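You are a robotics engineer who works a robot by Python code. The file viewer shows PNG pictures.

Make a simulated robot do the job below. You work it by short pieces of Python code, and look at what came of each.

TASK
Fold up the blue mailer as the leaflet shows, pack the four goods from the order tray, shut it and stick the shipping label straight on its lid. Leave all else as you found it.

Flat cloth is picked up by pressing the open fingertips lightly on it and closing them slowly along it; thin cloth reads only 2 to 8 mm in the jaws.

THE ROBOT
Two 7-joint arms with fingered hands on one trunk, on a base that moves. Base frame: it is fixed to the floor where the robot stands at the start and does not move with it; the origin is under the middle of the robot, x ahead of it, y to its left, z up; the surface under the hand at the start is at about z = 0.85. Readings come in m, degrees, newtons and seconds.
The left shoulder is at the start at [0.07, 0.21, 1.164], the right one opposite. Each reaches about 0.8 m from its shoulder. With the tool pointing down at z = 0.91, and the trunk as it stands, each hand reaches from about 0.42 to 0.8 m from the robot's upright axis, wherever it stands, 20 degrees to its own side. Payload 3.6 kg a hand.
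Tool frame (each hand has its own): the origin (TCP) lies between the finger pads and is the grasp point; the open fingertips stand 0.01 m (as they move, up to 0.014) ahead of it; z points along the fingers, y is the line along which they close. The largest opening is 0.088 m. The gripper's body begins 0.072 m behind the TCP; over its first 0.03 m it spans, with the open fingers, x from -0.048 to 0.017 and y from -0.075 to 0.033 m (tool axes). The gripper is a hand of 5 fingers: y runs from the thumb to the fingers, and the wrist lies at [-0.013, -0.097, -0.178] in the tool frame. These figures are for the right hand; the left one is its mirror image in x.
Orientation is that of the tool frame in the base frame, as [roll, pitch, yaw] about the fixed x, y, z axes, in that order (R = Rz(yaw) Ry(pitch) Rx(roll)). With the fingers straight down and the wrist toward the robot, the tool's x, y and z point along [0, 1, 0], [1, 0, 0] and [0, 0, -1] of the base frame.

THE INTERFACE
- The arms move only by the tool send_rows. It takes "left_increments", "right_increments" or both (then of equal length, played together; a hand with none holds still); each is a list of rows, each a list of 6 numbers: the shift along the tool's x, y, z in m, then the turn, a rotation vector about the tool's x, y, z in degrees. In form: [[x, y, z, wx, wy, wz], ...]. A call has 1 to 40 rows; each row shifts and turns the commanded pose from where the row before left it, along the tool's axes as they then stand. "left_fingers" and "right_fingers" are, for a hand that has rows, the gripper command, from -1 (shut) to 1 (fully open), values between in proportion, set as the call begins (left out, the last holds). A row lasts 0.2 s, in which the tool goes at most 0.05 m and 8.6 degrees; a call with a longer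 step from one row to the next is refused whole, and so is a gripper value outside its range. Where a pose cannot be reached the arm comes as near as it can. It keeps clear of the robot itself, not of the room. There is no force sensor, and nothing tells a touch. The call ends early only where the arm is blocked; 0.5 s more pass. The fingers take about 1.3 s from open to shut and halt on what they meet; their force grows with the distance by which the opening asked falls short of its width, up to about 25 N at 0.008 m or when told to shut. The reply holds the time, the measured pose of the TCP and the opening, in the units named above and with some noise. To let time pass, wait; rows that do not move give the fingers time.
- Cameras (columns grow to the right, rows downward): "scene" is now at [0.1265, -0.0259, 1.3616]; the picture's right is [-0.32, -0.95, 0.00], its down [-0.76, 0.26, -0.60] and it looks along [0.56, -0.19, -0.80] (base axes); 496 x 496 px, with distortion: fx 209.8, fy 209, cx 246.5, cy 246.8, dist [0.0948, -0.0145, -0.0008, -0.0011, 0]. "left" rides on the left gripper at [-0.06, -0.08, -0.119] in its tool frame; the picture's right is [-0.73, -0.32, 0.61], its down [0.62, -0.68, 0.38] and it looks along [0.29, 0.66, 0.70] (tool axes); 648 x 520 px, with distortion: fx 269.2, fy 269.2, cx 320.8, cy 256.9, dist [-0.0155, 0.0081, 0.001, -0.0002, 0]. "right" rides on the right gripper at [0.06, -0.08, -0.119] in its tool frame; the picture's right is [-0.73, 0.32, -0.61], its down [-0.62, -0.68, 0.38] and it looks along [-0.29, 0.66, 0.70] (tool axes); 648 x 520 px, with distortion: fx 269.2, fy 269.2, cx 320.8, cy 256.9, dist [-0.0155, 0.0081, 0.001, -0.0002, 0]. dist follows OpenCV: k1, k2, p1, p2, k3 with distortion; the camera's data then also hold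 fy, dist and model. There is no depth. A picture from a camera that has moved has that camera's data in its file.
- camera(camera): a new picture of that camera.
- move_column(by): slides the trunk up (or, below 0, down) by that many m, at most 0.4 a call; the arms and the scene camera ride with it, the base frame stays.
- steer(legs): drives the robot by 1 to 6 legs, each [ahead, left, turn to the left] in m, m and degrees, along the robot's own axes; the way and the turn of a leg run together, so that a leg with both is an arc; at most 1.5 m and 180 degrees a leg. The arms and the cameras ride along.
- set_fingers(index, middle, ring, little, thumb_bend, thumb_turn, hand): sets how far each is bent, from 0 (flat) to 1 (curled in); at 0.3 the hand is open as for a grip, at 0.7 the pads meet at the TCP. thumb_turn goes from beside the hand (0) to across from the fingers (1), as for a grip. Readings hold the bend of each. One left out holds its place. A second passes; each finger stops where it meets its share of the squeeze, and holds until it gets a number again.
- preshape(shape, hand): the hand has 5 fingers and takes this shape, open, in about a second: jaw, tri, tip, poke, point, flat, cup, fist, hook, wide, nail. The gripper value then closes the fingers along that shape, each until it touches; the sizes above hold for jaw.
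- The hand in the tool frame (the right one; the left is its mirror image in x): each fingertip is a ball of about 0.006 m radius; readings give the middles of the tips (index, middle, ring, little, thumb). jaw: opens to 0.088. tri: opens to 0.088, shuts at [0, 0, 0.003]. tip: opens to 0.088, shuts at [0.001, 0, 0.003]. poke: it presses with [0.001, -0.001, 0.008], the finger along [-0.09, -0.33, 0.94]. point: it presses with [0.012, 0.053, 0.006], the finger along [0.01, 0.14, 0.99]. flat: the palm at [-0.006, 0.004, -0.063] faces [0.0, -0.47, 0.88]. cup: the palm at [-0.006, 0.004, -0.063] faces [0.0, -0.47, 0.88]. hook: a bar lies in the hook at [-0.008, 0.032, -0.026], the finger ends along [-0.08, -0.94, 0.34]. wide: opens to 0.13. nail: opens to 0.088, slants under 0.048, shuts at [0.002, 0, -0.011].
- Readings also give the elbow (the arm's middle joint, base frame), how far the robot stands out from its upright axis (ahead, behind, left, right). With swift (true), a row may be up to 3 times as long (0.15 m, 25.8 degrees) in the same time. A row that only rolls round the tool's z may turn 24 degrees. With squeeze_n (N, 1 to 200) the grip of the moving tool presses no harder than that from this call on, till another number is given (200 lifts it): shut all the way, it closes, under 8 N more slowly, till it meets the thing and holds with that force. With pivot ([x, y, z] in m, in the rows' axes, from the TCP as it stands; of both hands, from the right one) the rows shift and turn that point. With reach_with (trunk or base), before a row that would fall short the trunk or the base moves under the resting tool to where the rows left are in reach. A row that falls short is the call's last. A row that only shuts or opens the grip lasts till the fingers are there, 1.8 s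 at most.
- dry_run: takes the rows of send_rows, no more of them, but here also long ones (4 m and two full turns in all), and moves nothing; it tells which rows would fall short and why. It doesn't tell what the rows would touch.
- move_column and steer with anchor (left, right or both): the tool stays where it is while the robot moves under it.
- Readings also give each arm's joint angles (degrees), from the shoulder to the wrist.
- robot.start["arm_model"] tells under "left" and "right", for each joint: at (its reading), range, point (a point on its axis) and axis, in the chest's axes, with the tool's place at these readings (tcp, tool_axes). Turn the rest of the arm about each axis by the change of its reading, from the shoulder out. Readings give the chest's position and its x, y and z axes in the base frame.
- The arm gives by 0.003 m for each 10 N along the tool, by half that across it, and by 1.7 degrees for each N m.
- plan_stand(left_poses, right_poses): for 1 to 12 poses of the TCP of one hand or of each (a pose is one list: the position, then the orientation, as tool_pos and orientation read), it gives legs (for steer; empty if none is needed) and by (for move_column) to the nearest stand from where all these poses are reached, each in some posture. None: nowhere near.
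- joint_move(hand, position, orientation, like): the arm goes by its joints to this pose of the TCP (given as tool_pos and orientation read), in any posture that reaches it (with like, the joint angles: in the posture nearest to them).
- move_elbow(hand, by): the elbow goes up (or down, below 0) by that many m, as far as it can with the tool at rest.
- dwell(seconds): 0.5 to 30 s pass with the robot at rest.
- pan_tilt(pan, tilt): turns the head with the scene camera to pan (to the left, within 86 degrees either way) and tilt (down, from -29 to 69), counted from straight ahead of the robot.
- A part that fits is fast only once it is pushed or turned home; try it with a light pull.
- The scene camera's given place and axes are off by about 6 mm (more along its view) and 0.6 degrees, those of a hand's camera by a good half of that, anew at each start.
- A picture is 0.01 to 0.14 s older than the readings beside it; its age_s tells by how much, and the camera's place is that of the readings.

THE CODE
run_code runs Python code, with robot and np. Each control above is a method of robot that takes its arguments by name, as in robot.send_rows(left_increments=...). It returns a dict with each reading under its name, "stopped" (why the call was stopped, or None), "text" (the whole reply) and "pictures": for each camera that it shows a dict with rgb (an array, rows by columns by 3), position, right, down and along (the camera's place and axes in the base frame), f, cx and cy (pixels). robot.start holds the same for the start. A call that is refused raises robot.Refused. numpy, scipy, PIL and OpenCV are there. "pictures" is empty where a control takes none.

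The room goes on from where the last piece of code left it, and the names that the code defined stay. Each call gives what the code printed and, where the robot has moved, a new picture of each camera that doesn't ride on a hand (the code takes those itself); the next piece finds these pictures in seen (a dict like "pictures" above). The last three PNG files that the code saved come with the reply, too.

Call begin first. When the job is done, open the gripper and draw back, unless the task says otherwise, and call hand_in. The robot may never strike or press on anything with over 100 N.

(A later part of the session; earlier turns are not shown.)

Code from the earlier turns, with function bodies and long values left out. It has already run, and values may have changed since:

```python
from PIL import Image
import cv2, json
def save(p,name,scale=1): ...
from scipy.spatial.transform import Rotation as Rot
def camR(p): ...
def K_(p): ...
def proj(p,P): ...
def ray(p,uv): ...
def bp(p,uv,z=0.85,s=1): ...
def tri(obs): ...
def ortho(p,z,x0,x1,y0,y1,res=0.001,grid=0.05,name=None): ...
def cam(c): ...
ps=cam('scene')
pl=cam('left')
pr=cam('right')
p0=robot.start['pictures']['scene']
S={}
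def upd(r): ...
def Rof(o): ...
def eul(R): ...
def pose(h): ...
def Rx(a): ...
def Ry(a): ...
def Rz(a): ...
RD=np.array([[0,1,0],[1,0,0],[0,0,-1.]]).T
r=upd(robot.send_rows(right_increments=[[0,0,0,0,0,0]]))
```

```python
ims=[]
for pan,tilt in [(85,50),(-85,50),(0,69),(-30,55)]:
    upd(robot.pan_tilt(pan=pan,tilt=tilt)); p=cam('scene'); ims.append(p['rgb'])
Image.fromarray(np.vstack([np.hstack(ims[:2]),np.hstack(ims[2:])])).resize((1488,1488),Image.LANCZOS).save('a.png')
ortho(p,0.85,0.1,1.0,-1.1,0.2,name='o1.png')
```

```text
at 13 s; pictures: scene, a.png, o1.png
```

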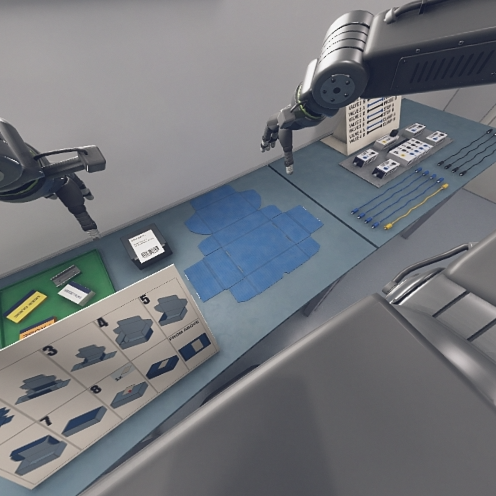

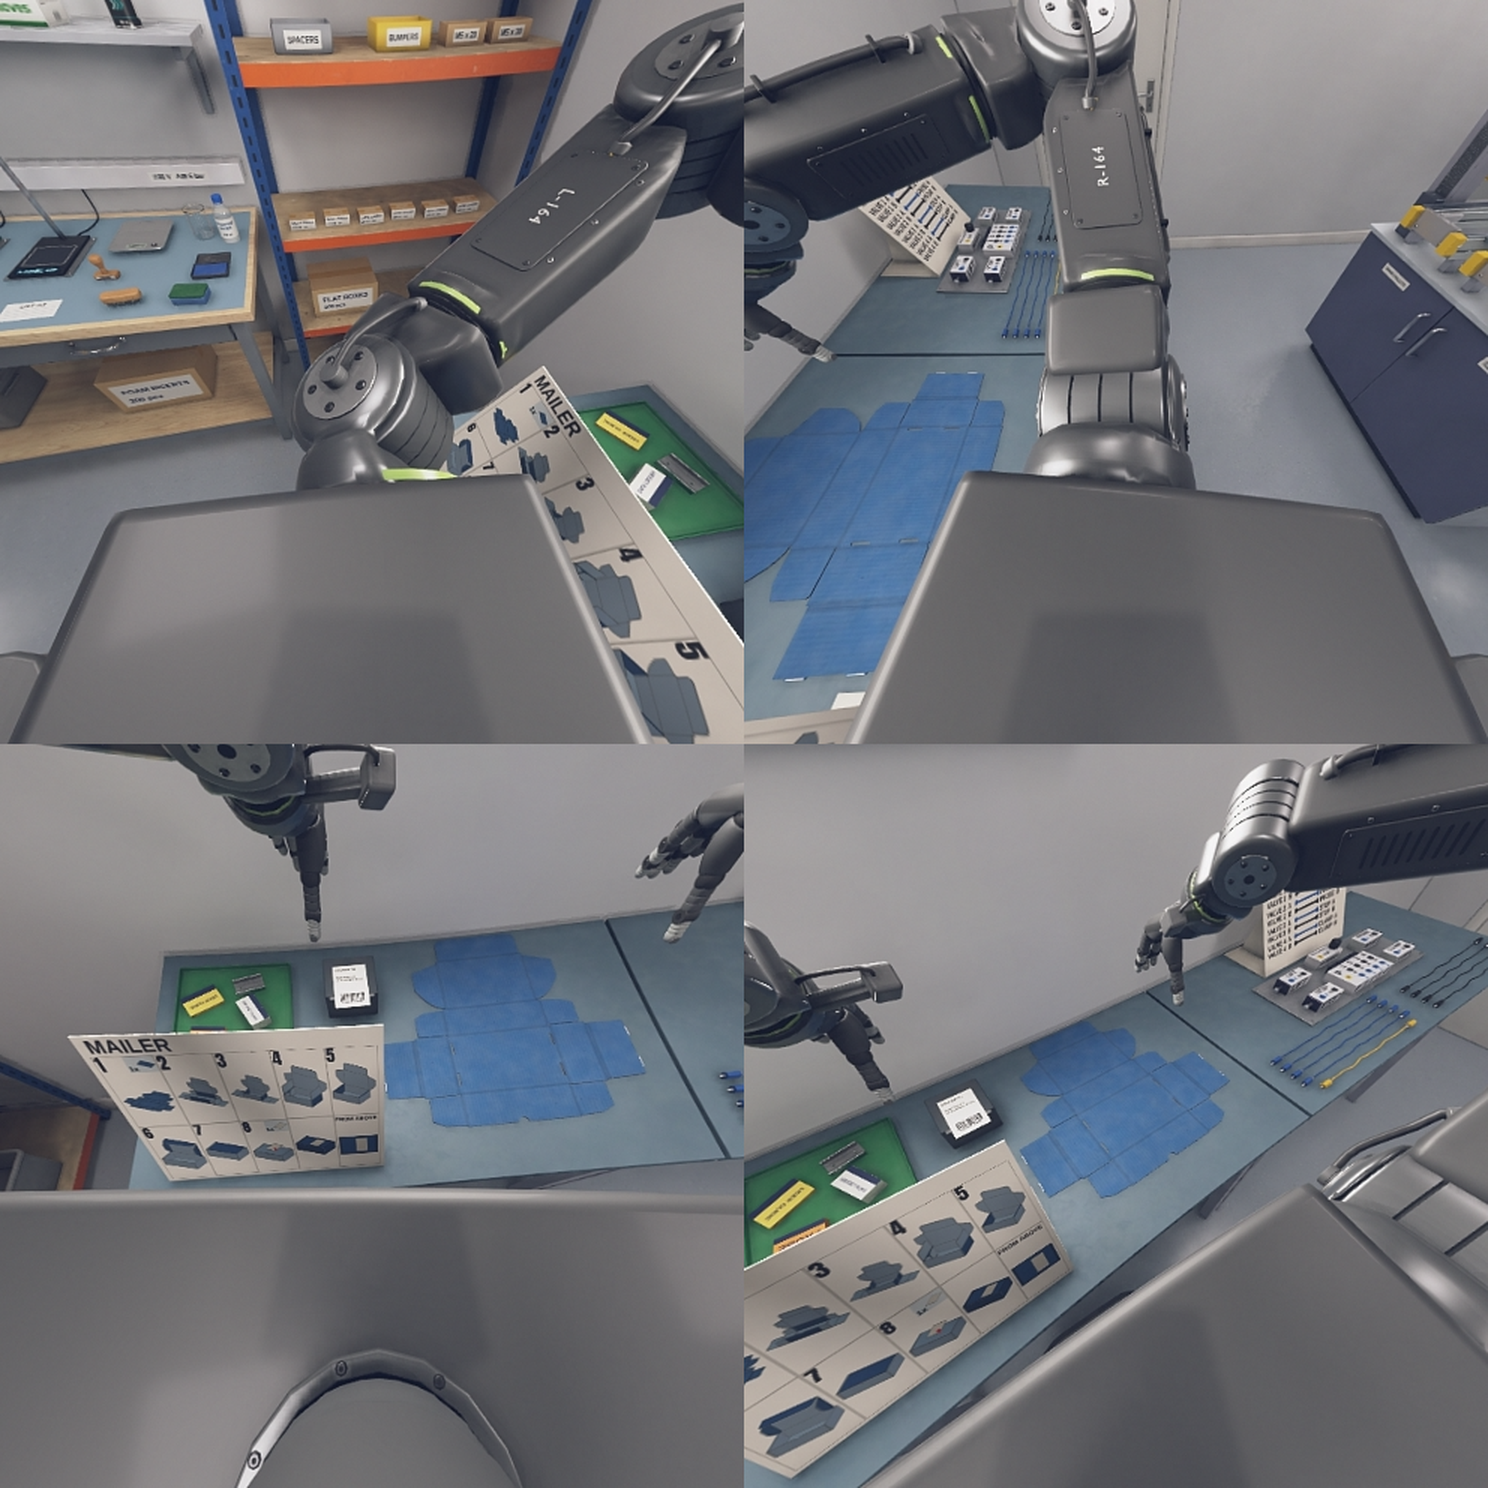

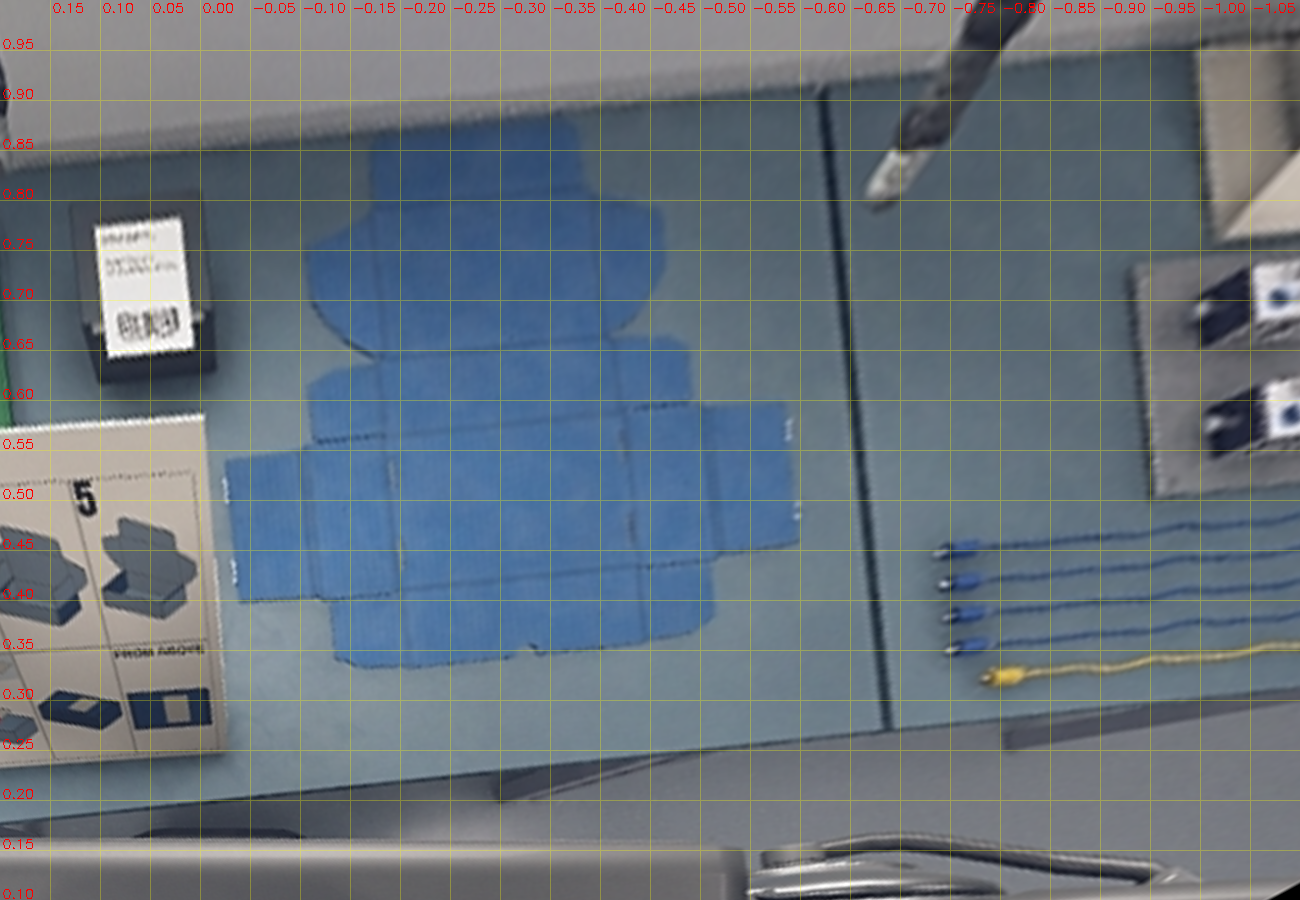

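```python
CMD={}
def sync(h=None):
    for k in ([h] if h else ['left','right']): CMD[k]=pose(k)
def interp(p0,R0,p1,R1,n):
    rv=Rot.from_matrix(R0.T@R1).as_rotvec()
    return [(p0+(p1-p0)*i/n,R0@Rot.from_rotvec(rv*i/n).as_matrix()) for i in range(1,n+1)]
def nsteps(a,b,v,w):
    return max(1,int(np.ceil(max(np.linalg.norm(b[0]-a[0])/v,np.degrees(Rot.from_matrix(a[1].T@b[1]).magnitude())/w)-1e-6)))
def rows_of(start,path):
    p,R=start;out=[]
    for q,Q in path:
        out.append(list(map(float,R.T@(q-p)))+list(map(float,Rot.from_matrix(R.T@Q).as_rotvec(degrees=True))));p,R=q,Q
    return out
def brief(hs=('left','right')):
    for h in hs:
        e=np.array(S[h+'_tool_pos'])-CMD[h][0]
        a=np.degrees(Rot.from_matrix(pose(h)[1]@CMD[h][1].T).as_rotvec())
        print(h,S[h+'_tool_pos'],S[h+'_orientation'],'op',S.get(h+'_opening'),'err mm',np.round(e*1000,1),'deg',np.round(a,1),'q',S[h+'_joint angles'])
def play(paths,fingers={},quiet=False,**kw):
    n=len(next(iter(paths.values())))
    for i in range(0,n,40):
        a=dict(kw)
        for h,pa in paths.items():
            a[h+'_increments']=rows_of(CMD[h],pa[i:i+40])
            if h in fingers and i==0: a[h+'_fingers']=fingers[h]
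        r=upd(robot.send_rows(**a))
        for h,pa in paths.items(): CMD[h]=pa[i:i+40][-1]
        if r['stopped']:
            print('STOPPED',r['stopped']); brief(paths.keys()); 
            for h in paths: sync(h)
            return False
    if not quiet: brief(paths.keys())
    return True
def mkpaths(wps,v=0.03,w=7):
    # wps: dict hand-> list of (p,R) ; equal length
    cur={h:CMD[h] for h in wps};paths={h:[] for h in wps}
    for k in range(len(next(iter(wps.values())))):
        tg={h:(np.array(wps[h][k][0],float) if wps[h][k][0] is not None else cur[h][0], wps[h][k][1] if wps[h][k][1] is not None else cur[h][1]) for h in wps}
        n=max(nsteps(cur[h],tg[h],v,w) for h in wps)
        for h in wps: paths[h]+=interp(*cur[h],*tg[h],n);cur[h]=tg[h]
    return paths
def go(h,p=None,R=None,v=0.03,w=7,f=None,**kw):
    return play(mkpaths({h:[(p,R)]},v,w),{} if f is None else {h:f},**kw)
def gow(h,wps,v=0.03,w=7,f=None,**kw):
    return play(mkpaths({h:wps},v,w),{} if f is None else {h:f},**kw)
def dry(h,wps):
    r=robot.dry_run(**{h+'_increments':rows_of(CMD[h],[(np.array(p,float),R) for p,R in wps])}); print(r['text']); return r
r=upd(robot.steer(legs=[[-0.32,0,0]]));print(r['stopped'],S['robot x, y, heading']);sync();brief()
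upd(robot.pan_tilt(pan=10,tilt=45));
```

```text
None [-0.3157, -0.0007, 0.2]
left [0.1523, 0.0624, 1.2434] [179.9, -0.1, 90.1] op 0.0879 err mm [0. 0. 0.] deg [0. 0. 0.] q [118.8, 34.7, -100.1, 121.1, 76.4, -81.1, 88.1]
right [0.1537, -0.3144, 1.2277] [179.9, -0.1, 90.1] op 0.0875 err mm [0. 0. 0.] deg [0. 0. 0.] q [-10.8, 118.0, 15.0, 123.2, 86.7, -49.9, 49.8]
at 17 s; pictures: scene
```

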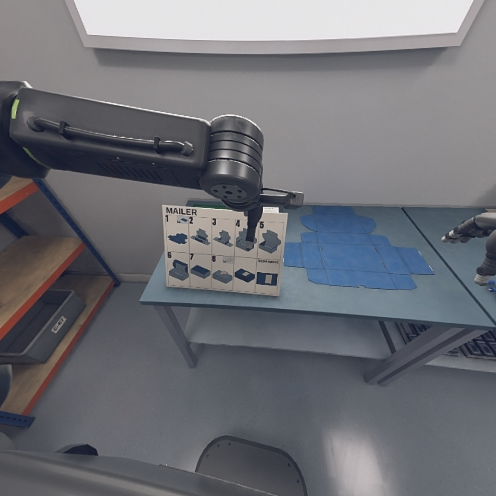

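```python
go('left',[0.15,0.33,1.24],RD)
go('left',[0.17,0.36,1.0],RD)
p=cam('left');save(p,'left.png',2)
L0=np.array([0.222,0.389,0.85]);Lu=np.array([0.247,-0.029,0.85])-L0;Lv=np.array([0.394,-0.019,1.1175])-np.array([0.247,-0.029,0.85])
def leaf(p,name,u0=0,u1=1,v0=0,v1=1,W=1500):
    H=int(W*(v1-v0)*np.linalg.norm(Lv)/((u1-u0)*np.linalg.norm(Lu)))
    U,V=np.meshgrid(np.linspace(u0,u1,W),np.linspace(v1,v0,H))
    uv=proj(p,L0+U[...,None]*Lu+V[...,None]*Lv).astype(np.float32)
    Image.fromarray(cv2.remap(p['rgb'],uv[...,0],uv[...,1],cv2.INTER_CUBIC)).save(name)
leaf(p,'a.png')
```

```text
left [0.1515, 0.3314, 1.2378] [-179.9, -0.1, 90.1] op 0.0879 err mm [ 1.5  1.4 -2.2] deg [0.1 0.1 0.1] q [136.7, 80.3, -120.2, 121.8, 80.2, -71.8, 42.6]
left [0.1689, 0.3601, 0.9975] [-179.9, 0.0, 90.1] op 0.0879 err mm [-1.1  0.1 -2.5] deg [-0.   0.1  0.1] q [98.2, 77.6, -125.4, 112.7, 45.0, -38.6, 59.9]
at 23 s; pictures: scene, left.png, a.png
```

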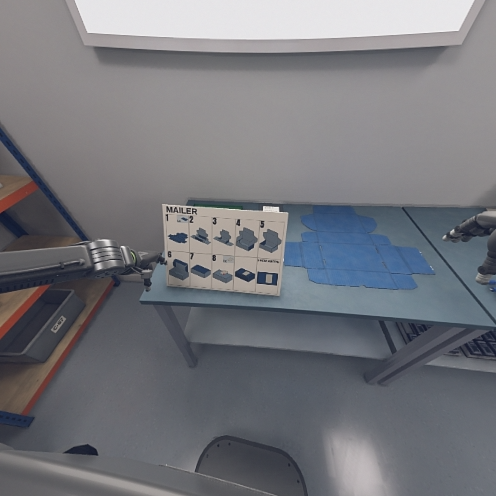

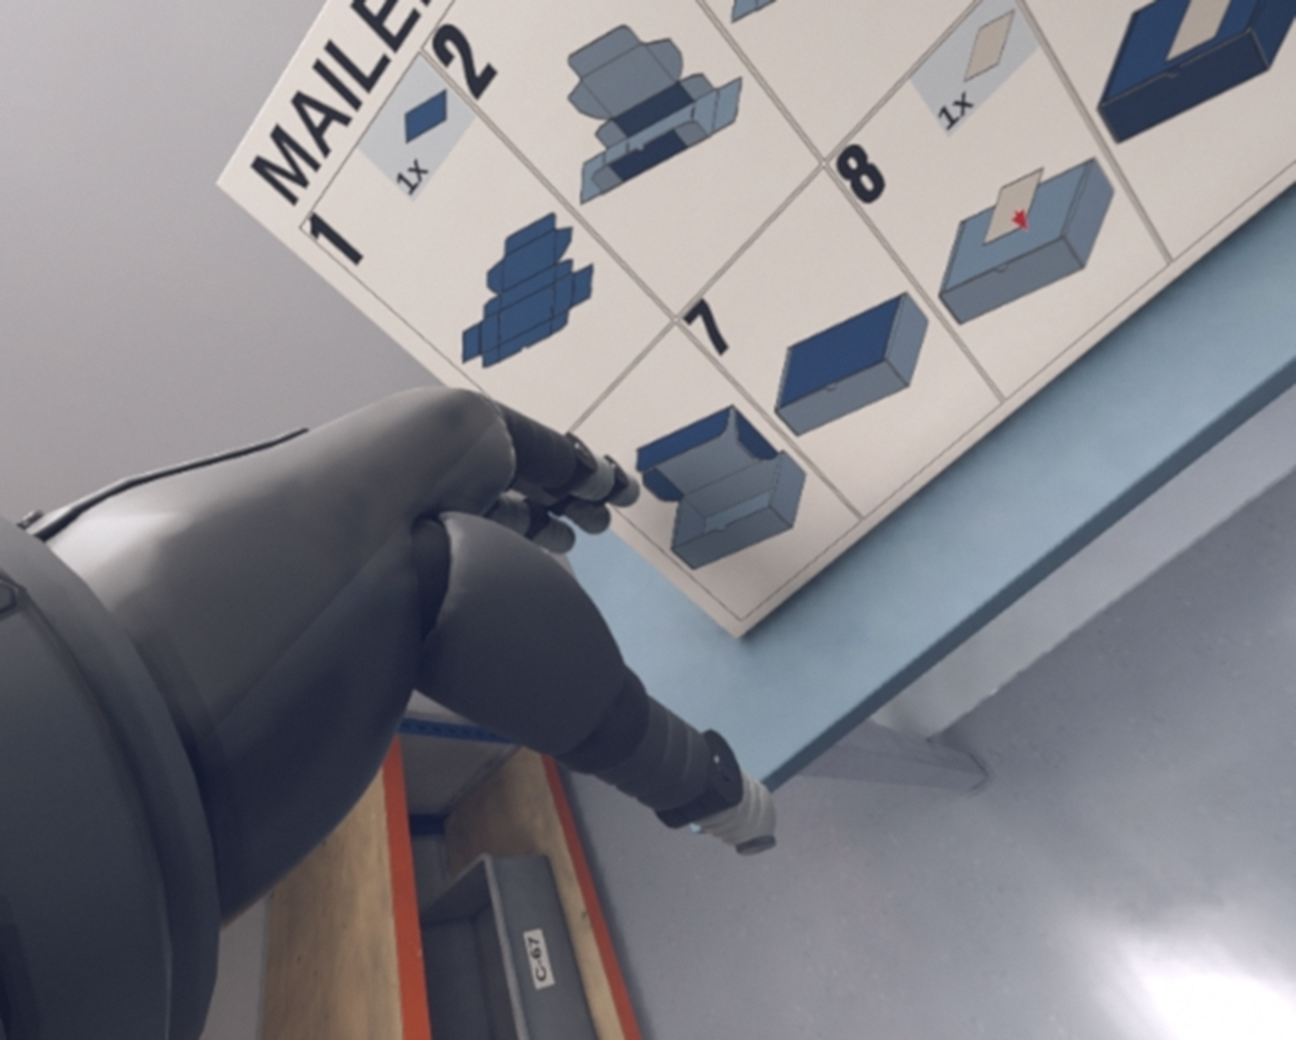

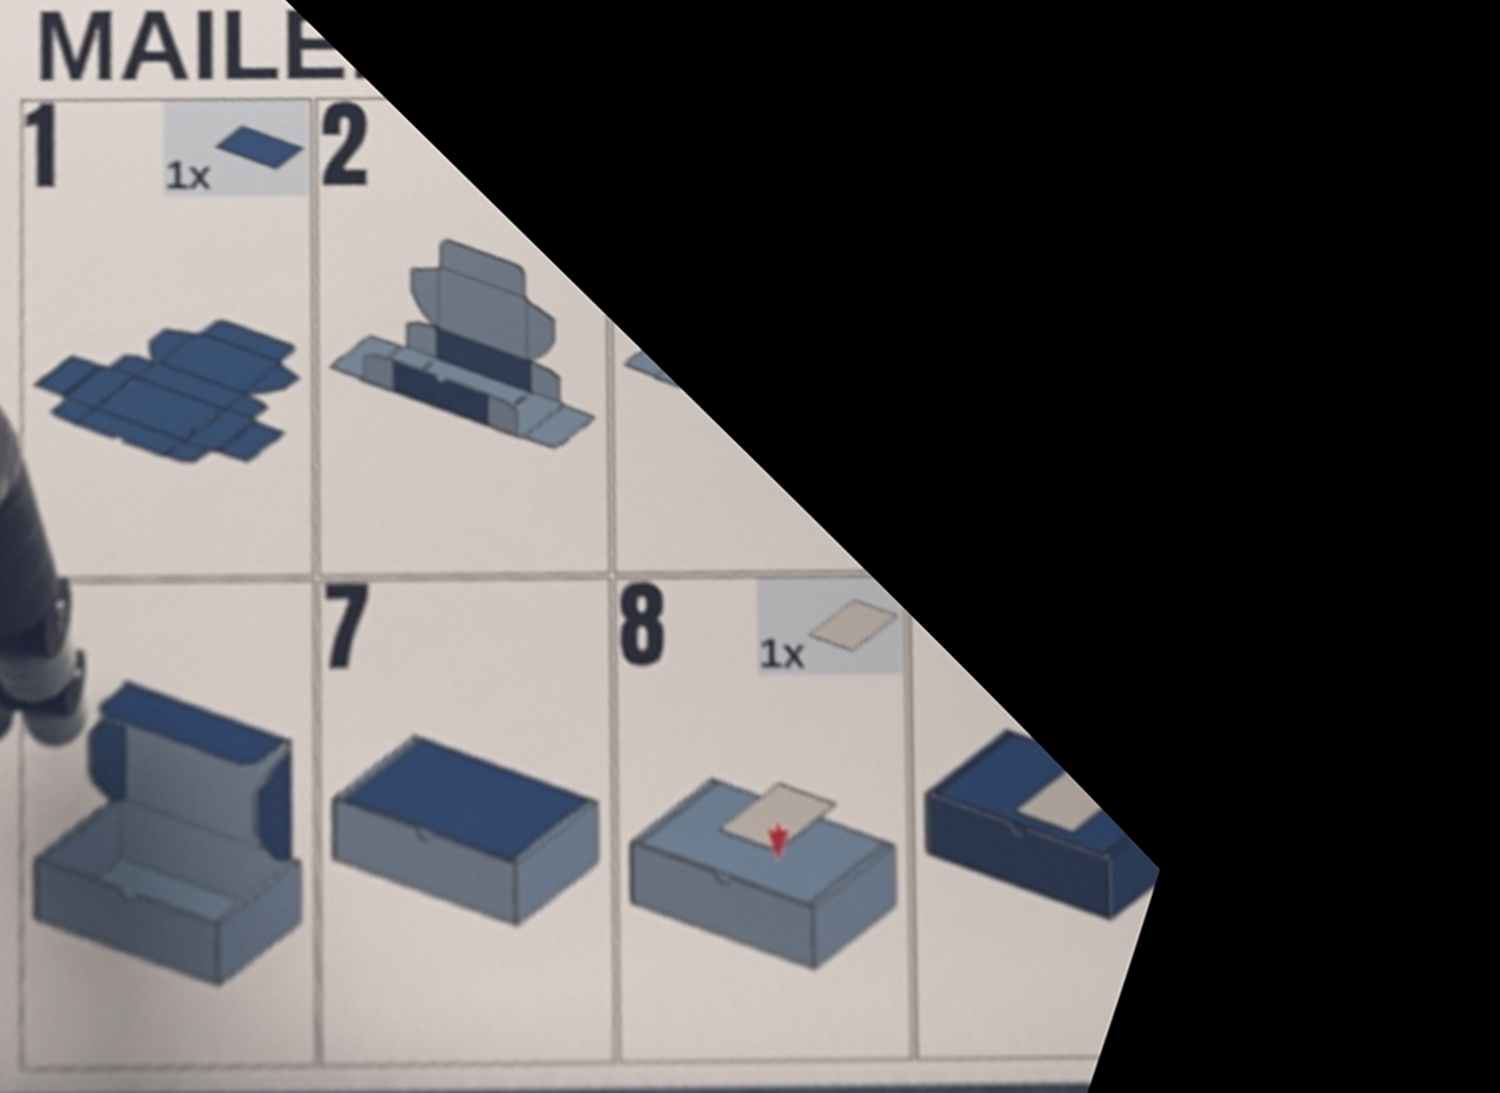

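```python
go('left',[0.20,0.17,1.03],RD)
p=cam('left');leaf(p,'a.png',0.35,1,0,1)
go('left',[0.20,0.09,1.03],RD)
p=cam('left');leaf(p,'b.png',0.55,1,0,1,W=1000)
```

```text
left [0.2002, 0.1707, 1.0288] [-179.9, -0.1, 90.1] op 0.0879 err mm [ 0.2  0.7 -1.2] deg [0.1 0.1 0.1] q [92.7, 49.3, -113.9, 116.8, 41.6, -61.2, 85.8]
left [0.1992, 0.0882, 1.0278] [-180.0, -0.2, 90.1] op 0.0879 err mm [-0.8 -1.8 -2.2] deg [0.2 0.  0.1] q [90.1, 35.3, -111.1, 113.2, 41.9, -68.5, 93.7]
at 27 s; pictures: scene, a.png, b.png
```

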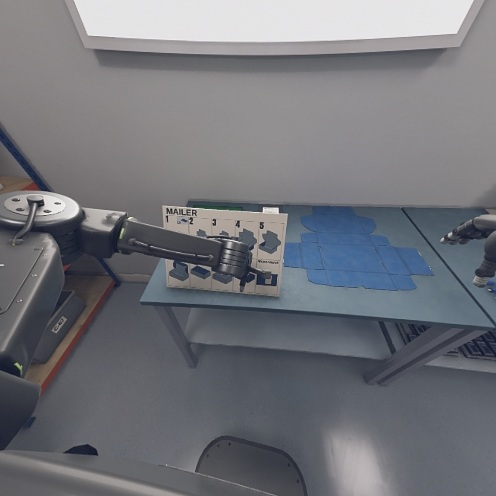

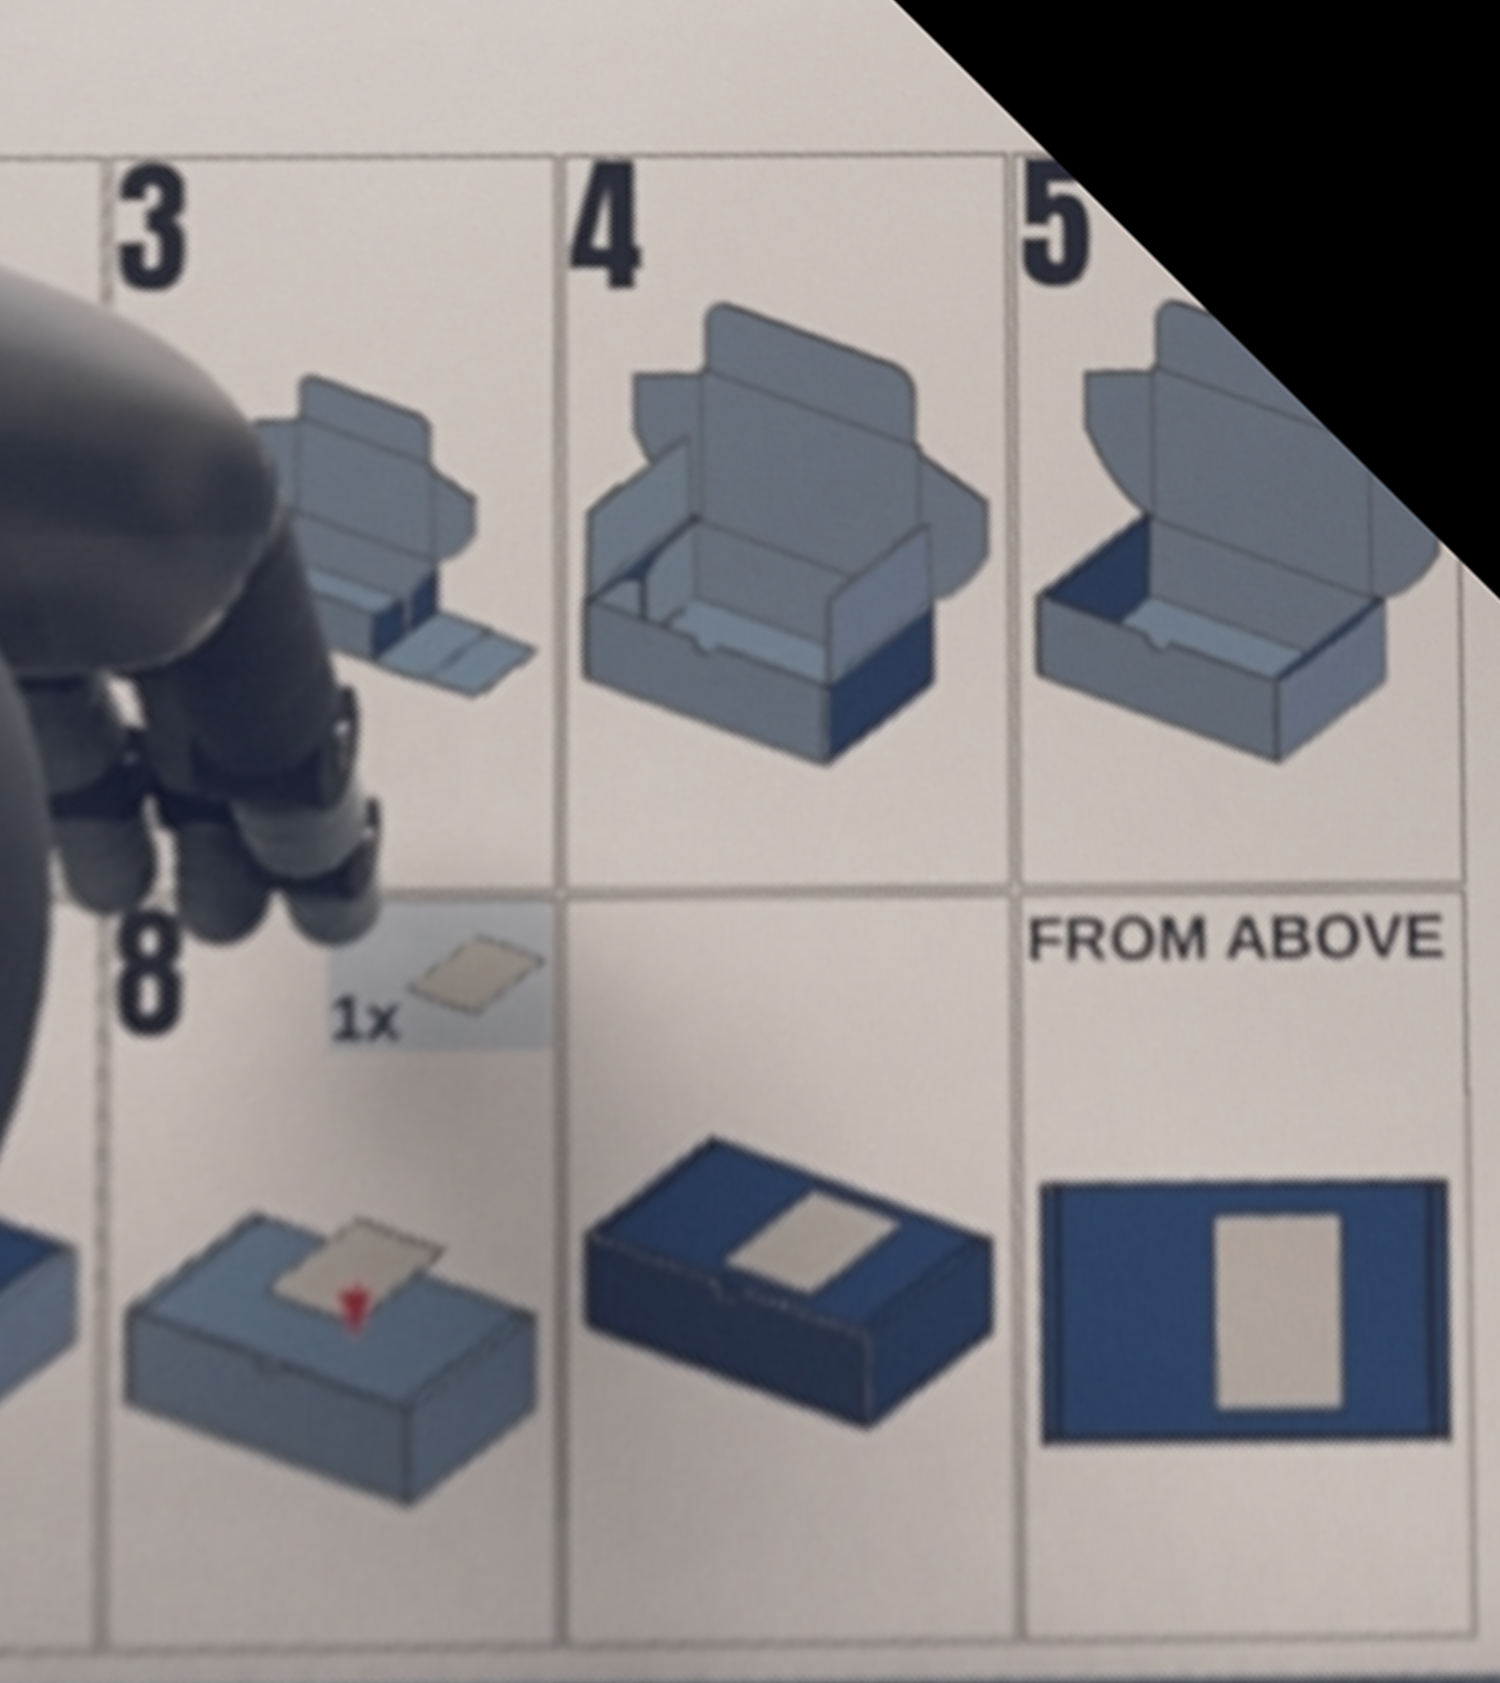

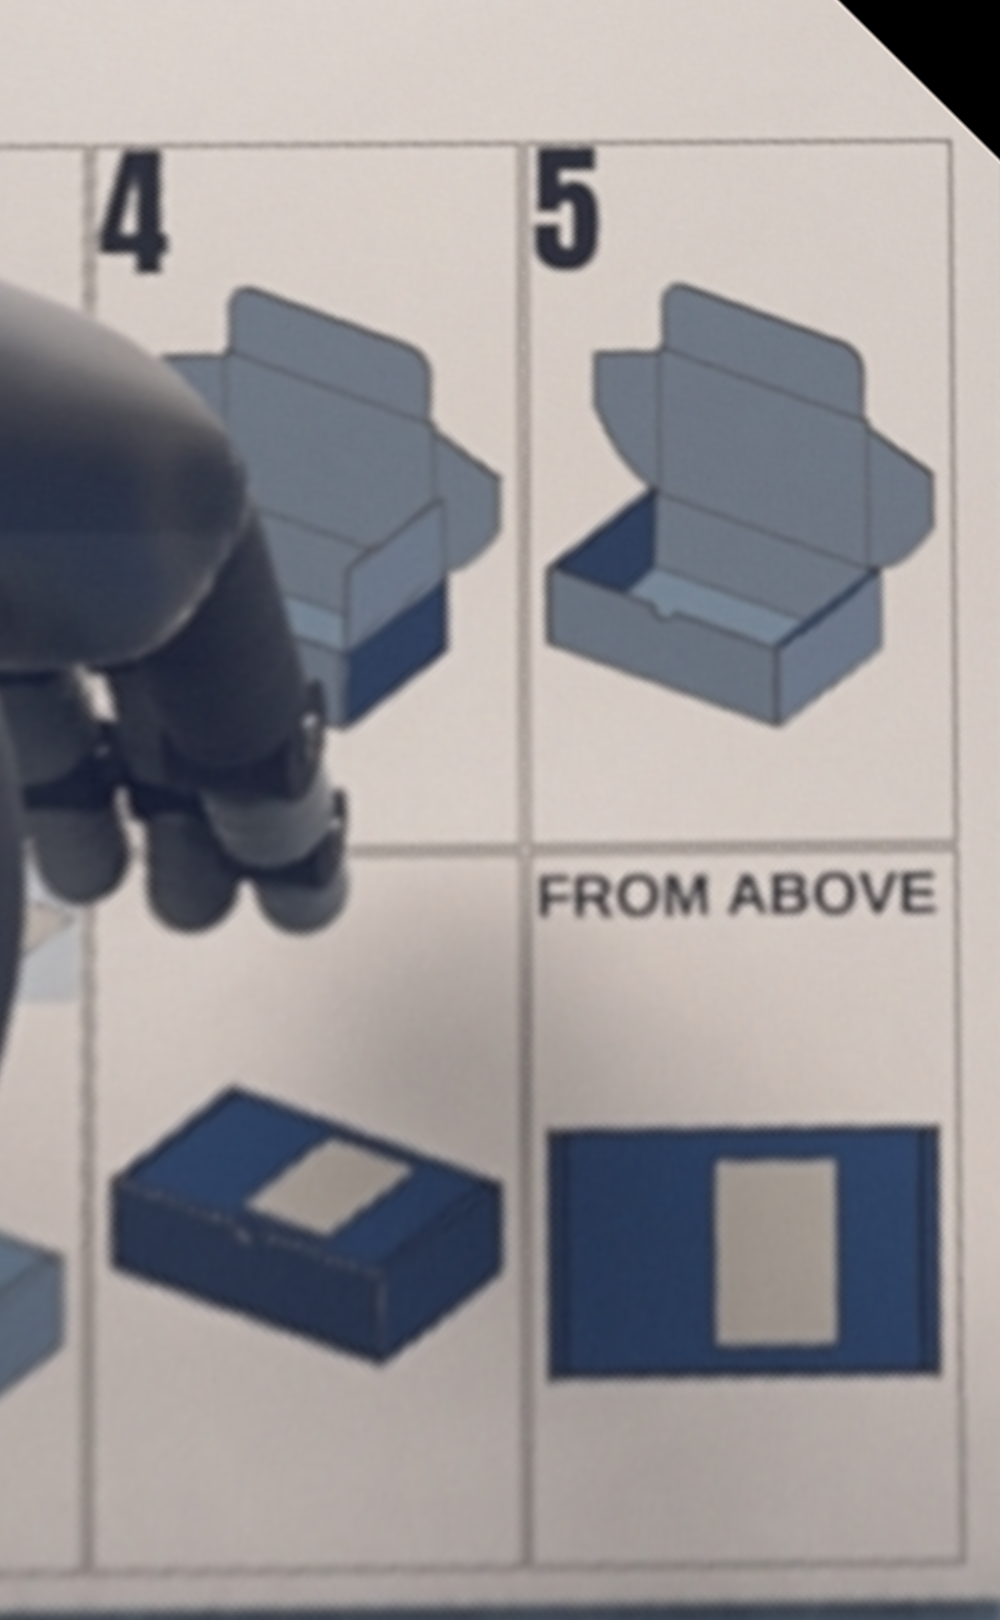

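```python
go('left',[0.15,0.12,1.24],RD)
FT={}
for b in [0,0.1,0.2,0.3,0.4,0.5,0.6,0.7,0.8,0.9,1.0]:
    r=upd(robot.set_fingers(hand='right',index=b,middle=b,ring=b,little=b,thumb_bend=0.0,thumb_turn=0.0))
    FT[b]=np.array(S['right_fingertips']);print(b,S['right_bend'],S['right_fingertips'][:4])
r=upd(robot.set_fingers(hand='right',index=0,middle=0,ring=0,little=0))
TT={}
for t in [0,0.5,1.0]:
    for b in [0,0.15,0.3,0.5,0.7,1.0]:
        r=upd(robot.set_fingers(hand='right',thumb_bend=b,thumb_turn=t))
        TT[(t,b)]=S['right_fingertips'][4];print(t,b,S['right_bend'][4:],S['right_fingertips'][4])
upd(robot.preshape(shape='jaw',hand='right'));
```

```text
left [0.1508, 0.1196, 1.2385] [-180.0, -0.1, 90.1] op 0.0879 err mm [ 0.8 -0.4 -1.5] deg [0.1 0.  0.1] q [132.6, 42.7, -116.6, 126.1, 79.5, -69.3, 84.4]
0 [0.14, 0.03, 0.01, 0.1, 0.06, 0.59] [[0.0089, 0.0661, -0.0066], [-0.009, 0.0878, -0.014], [-0.0266, 0.0822, -0.0196], [-0.0425, 0.0593, -0.0241]]
0.1 [0.1, 0.1, 0.1, 0.09, 0.05, 0.13] [[0.0084, 0.071, -0.0101], [-0.0086, 0.0777, -0.0065], [-0.026, 0.0726, -0.0113], [-0.0424, 0.0588, -0.0246]]
0.2 [0.2, 0.2, 0.2, 0.19, 0.0, 0.01] [[0.006, 0.0604, -0.0031], [-0.0088, 0.0644, 0.0004], [-0.0244, 0.0626, -0.0041], [-0.0388, 0.0543, -0.0208]]
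0.3 [0.31, 0.3, 0.3, 0.31, 0.0, 0.01] [[0.0049, 0.0481, 0.0028], [-0.0087, 0.0497, 0.0028], [-0.0235, 0.0505, 0.0007], [-0.0369, 0.0476, -0.0167]]
0.4 [0.38, 0.4, 0.4, 0.4, 0.0, 0.01] [[0.0053, 0.0415, 0.0026], [-0.0091, 0.0388, 0.0029], [-0.0239, 0.0392, 0.0003], [-0.0362, 0.0401, -0.0121]]
0.5 [0.5, 0.5, 0.5, 0.43, 0.0, 0.01] [[0.0048, 0.0281, 0.0043], [-0.0094, 0.0282, 0.0029], [-0.0233, 0.0297, 0.0001], [-0.0373, 0.0373, -0.011]]
0.6 [0.6, 0.59, 0.6, 0.46, 0.0, 0.01] [[0.0049, 0.0164, 0.0043], [-0.0088, 0.0164, 0.0035], [-0.0225, 0.0175, -0.0003], [-0.0393, 0.0317, -0.0095]]
0.7 [0.69, 0.7, 0.7, 0.54, 0.0, 0.01] [[0.0049, 0.0061, 0.0041], [-0.0089, 0.006, 0.0037], [-0.0236, 0.0059, -0.0001], [-0.0361, 0.0225, -0.0078]]
0.8 [0.79, 0.8, 0.8, 0.62, 0.0, 0.01] [[0.0043, -0.0089, -0.0106], [-0.0087, -0.0079, -0.0137], [-0.0204, -0.0106, -0.0162], [-0.0347, 0.0132, -0.0082]]
0.9 [0.89, 0.9, 0.9, 0.68, 0.0, 0.01] [[0.0035, -0.0142, -0.0298], [-0.0082, -0.0117, -0.0323], [-0.0199, -0.015, -0.0378], [-0.0346, 0.0066, -0.0072]]
1.0 [0.99, 1.0, 1.0, 0.75, 0.0, 0.01] [[0.005, -0.0063, -0.047], [-0.0083, -0.0065, -0.0484], [-0.0216, -0.0083, -0.0532], [-0.0337, -0.0058, -0.0143]]
0 0 [0.0, 0.01] [0.09, -0.0394, -0.0759]
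0 0.15 [0.16, 0.01] [0.0911, -0.0338, -0.073]
0 0.3 [0.34, 0.02] [0.0911, -0.0236, -0.0672]
0 0.5 [0.41, 0.12] [0.0844, -0.0052, -0.0606]
0 0.7 [0.34, 0.12] [0.0779, 0.013, -0.0535]
0 1.0 [1.0, 0.14] [0.0338, 0.0366, -0.0432]
0.5 0 [0.05, 0.42] [0.0648, -0.0584, -0.0298]
0.5 0.15 [0.22, 0.49] [0.06, -0.057, -0.0233]
0.5 0.3 [0.3, 0.49] [0.06, -0.0463, -0.0169]
0.5 0.5 [0.32, 0.58] [0.0584, -0.0372, -0.0152]
0.5 0.7 [0.33, 0.46] [0.0526, -0.0158, -0.0087]
0.5 1.0 [1.0, 0.27] [0.0278, 0.032, -0.0334]
1.0 0 [0.0, 0.43] [0.0622, -0.0598, -0.0277]
1.0 0.15 [0.21, 0.93] [0.008, -0.0613, -0.0035]
1.0 0.3 [0.31, 1.0] [0.0003, -0.0517, 0.0015]
1.0 0.5 [0.32, 1.0] [-0.0009, -0.038, 0.0032]
1.0 0.7 [0.32, 1.0] [-0.0006, -0.0125, 0.0041]
1.0 1.0 [0.84, 0.79] [0.0061, 0.0182, -0.0081]
at 67 s; pictures: scene
```

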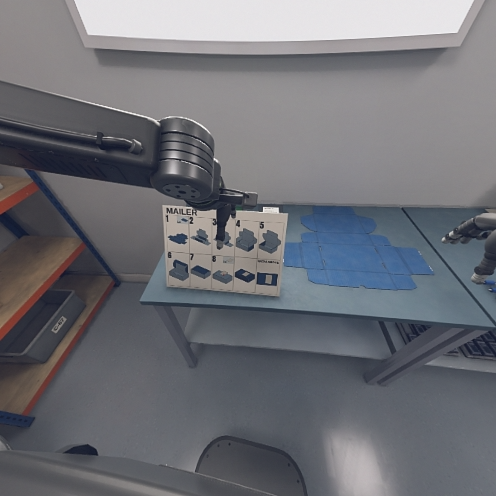

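```python
go('left',[0.17,0.05,1.22],Rz(-65)@RD)
go('right',[0.2,-0.15,1.17],RD)
p=cam('left');save(p,'left.png',2)
upd(robot.pan_tilt(pan=-10,tilt=40));
```

```text
left [0.1696, 0.0523, 1.2186] [-179.7, 0.2, 25.1] op 0.0879 err mm [-0.4  2.3 -1.4] deg [0.2 0.3 0.1] q [114.4, 41.6, -105.2, 108.1, 108.9, -49.0, -2.0]
right [0.2022, -0.1483, 1.1703] [-180.0, -0.1, 90.1] op 0.085 err mm [2.2 1.7 0.3] deg [0.1 0.  0.1] q [-48.9, 140.7, 46.7, 119.4, 70.2, -53.5, 85.5]
at 74 s; pictures: scene, left.png
```

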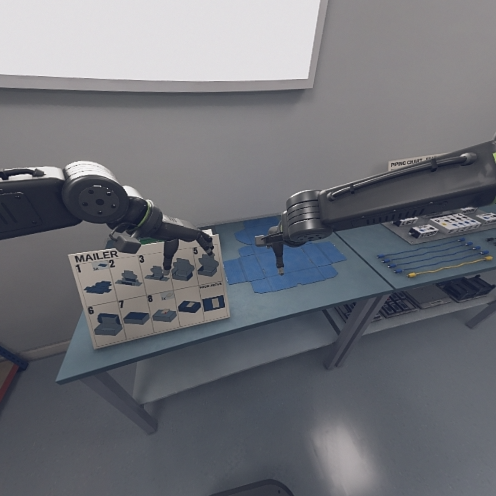

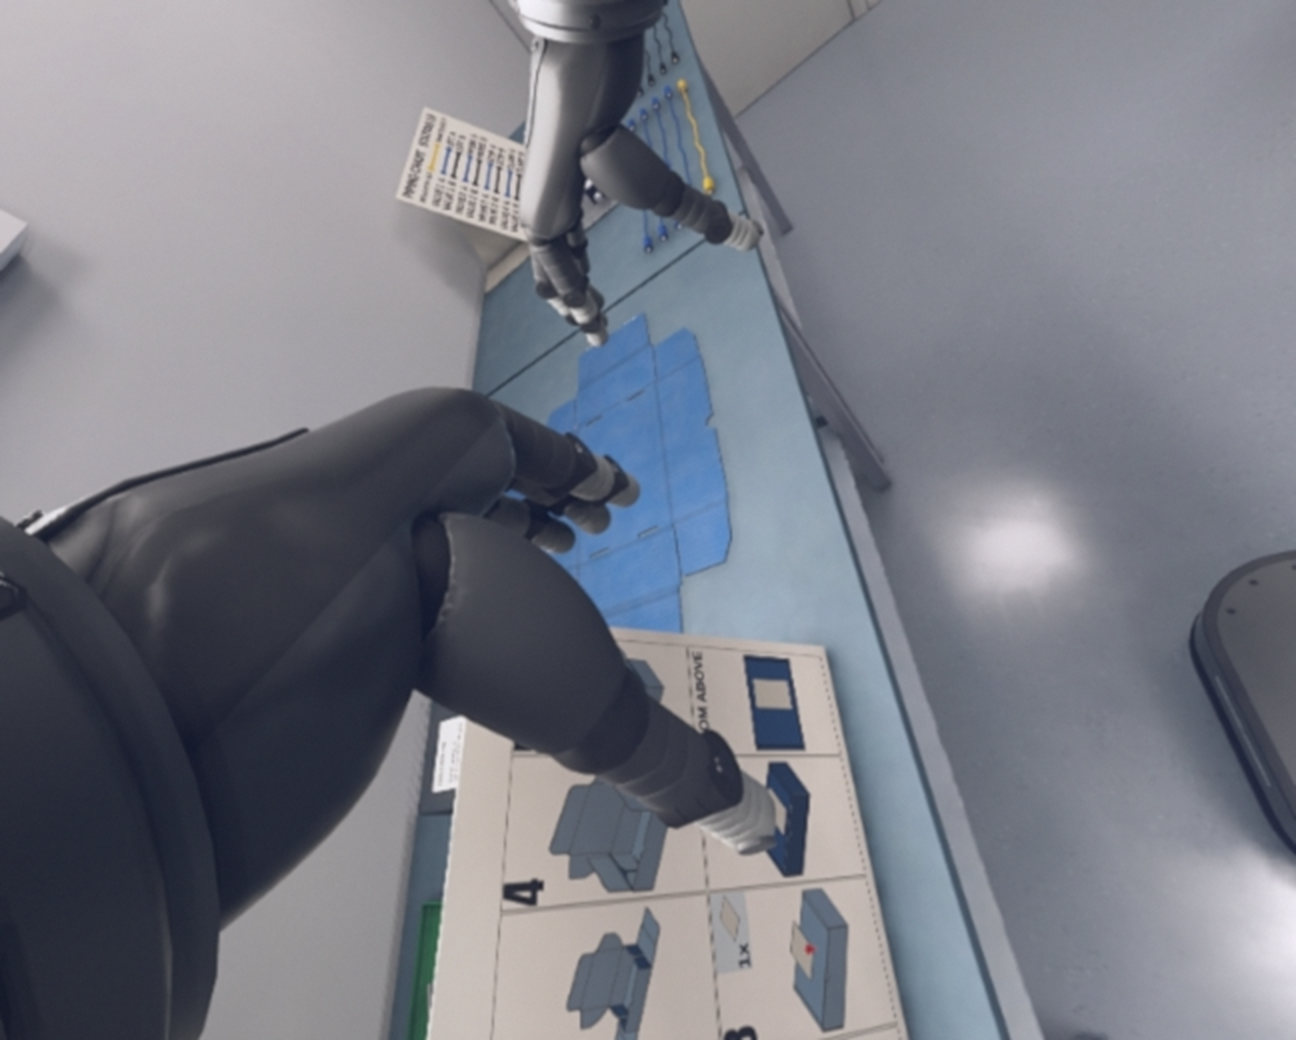

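```python
go('right',[0.17,-0.12,1.17],Rz(20)@Rx(28)@RD)
def handview(p,h='right',x=0.003,res=0.0004,y0=-0.09,y1=0.10,z0=-0.13,z1=0.03,lab=''):
    P,R=pose(h)
    Y,Z=np.meshgrid(np.arange(y1,y0,-res),np.arange(z0,z1,res))
    W=np.stack([np.full_like(Y,x),Y,Z],-1)@R.T+P
    uv=proj(p,W).astype(np.float32)
    im=np.ascontiguousarray(cv2.remap(p['rgb'],uv[...,0],uv[...,1],cv2.INTER_CUBIC));ov=im.copy()
    for y in np.arange(-0.08,0.1,0.02):
        j=int((y1-y)/res);cv2.line(ov,(j,0),(j,im.shape[0]),(255,255,0),1);cv2.putText(im,'%d'%round(y*1000),(j,12),0,0.4,(255,0,0))
    for z in np.arange(-0.12,0.03,0.02):
        j=int((z-z0)/res);cv2.line(ov,(0,j),(im.shape[1],j),(255,255,0),1);cv2.putText(im,'%d'%round(z*1000),(0,j),0,0.4,(255,0,0))
    im=cv2.addWeighted(ov,0.3,im,0.7,0)
    for t in S[h+'_fingertips']: cv2.circle(im,(int((y1-t[1])/res),int((t[2]-z0)/res)),2,(255,0,0),-1)
    cv2.putText(im,lab,(200,im.shape[0]-8),0,0.7,(255,0,0),2)
    return im
Z6=[[0]*6]
def grip(h,f,**kw): return upd(robot.send_rows(**{h+'_increments':Z6,h+'_fingers':f},**kw))
ims=[]
for sh,f in [('jaw',1),('jaw',-1),('nail',0.1),('nail',-0.5),('nail',-1),('poke',None),('point',None),('flat',None),('tip',-1)]:
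    upd(robot.preshape(shape=sh,hand='right'))
    if f is not None: grip('right',f)
    upd(robot.dwell(seconds=0.6))
    print(sh,f,S['right_opening'],S['right_bend'],S['right_fingertips'])
    ims.append(handview(cam('left'),lab=sh+str(f)))
def tile(ims,n,name): 
    while len(ims)%n: ims=ims+[ims[0]*0]
    Image.fromarray(np.vstack([np.hstack(ims[i:i+n]) for i in range(0,len(ims),n)])).save(name)
tile(ims,3,'a.png')
```

```text
right [0.1719, -0.1203, 1.17] [179.9, -28.1, 109.9] op 0.085 err mm [ 1.9 -0.3  0. ] deg [ 0.1 -0.  -0.1] q [-52.7, 126.0, 45.4, 118.5, 99.6, -24.0, 45.9]
jaw 1 0.085 [0.31, 0.3, 0.3, 0.3, 0.07, 0.97] [[0.0048, 0.0485, 0.003], [-0.0085, 0.0511, 0.0022], [-0.0224, 0.0499, 0.0008], [-0.0358, 0.0491, -0.0159], [-0.0004, -0.0495, 0.0011]]
jaw -1 0.0096 [0.41, 0.71, 0.71, 0.71, 0.7, 1.0] [[0.0055, 0.0373, 0.0031], [-0.0086, 0.0018, 0.0024], [-0.0228, 0.0026, 0.0003], [-0.0365, 0.0035, -0.0094], [0.0013, -0.0025, 0.003]]
nail 0.1 0.0485 [0.54, 0.93, 0.95, 0.96, 0.38, 1.0] [[0.0011, 0.0298, -0.0095], [-0.0066, -0.0034, -0.0394], [-0.021, -0.0059, -0.0458], [-0.0311, -0.0064, -0.0518], [0.001, -0.0306, -0.0097]]
nail -0.5 0.0227 [0.71, 0.93, 0.95, 0.96, 0.5, 1.0] [[0.002, 0.0171, -0.0106], [-0.0066, -0.0034, -0.0394], [-0.0194, -0.0057, -0.0457], [-0.0303, -0.007, -0.0522], [0.0017, -0.018, -0.0122]]
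nail -1 0.0 [0.77, 0.98, 0.99, 1.0, 0.55, 1.0] [[0.0034, 0.0004, -0.0107], [-0.0068, -0.0029, -0.0457], [-0.02, -0.0058, -0.0518], [-0.0301, -0.0076, -0.0556], [0.0019, -0.0054, -0.0119]]
poke None 0.0 [0.71, 0.93, 0.95, 0.96, 1.0, 1.0] [[0.0025, -0.0014, 0.0021], [-0.0067, -0.0033, -0.0384], [-0.0211, -0.0067, -0.0462], [-0.0315, -0.007, -0.0518], [0.0048, -0.0027, -0.0339]]
point None 0.0806 [0.29, 1.0, 1.0, 1.0, 0.99, 0.87] [[0.0125, 0.0515, 0.0006], [-0.0081, -0.0059, -0.0484], [-0.0212, -0.0077, -0.0538], [-0.0312, -0.0079, -0.0557], [0.0153, 0.0261, -0.023]]
flat None 0.0 [0.02, 0.01, 0.0, 0.0, 0.7, 0.0] [[0.0098, 0.0773, -0.0169], [-0.0089, 0.0894, -0.0166], [-0.0268, 0.0827, -0.0194], [-0.0459, 0.0629, -0.0296], [0.0336, 0.048, -0.0394]]
tip -1 0.0 [0.79, 0.96, 0.99, 1.0, 0.78, 1.0] [[0.0044, -0.0185, -0.0071], [-0.0087, -0.001, -0.0436], [-0.0211, -0.0061, -0.0515], [-0.0298, -0.0073, -0.0563], [-0.004, 0.0094, -0.0044]]
at 108 s; pictures: scene, a.png
```

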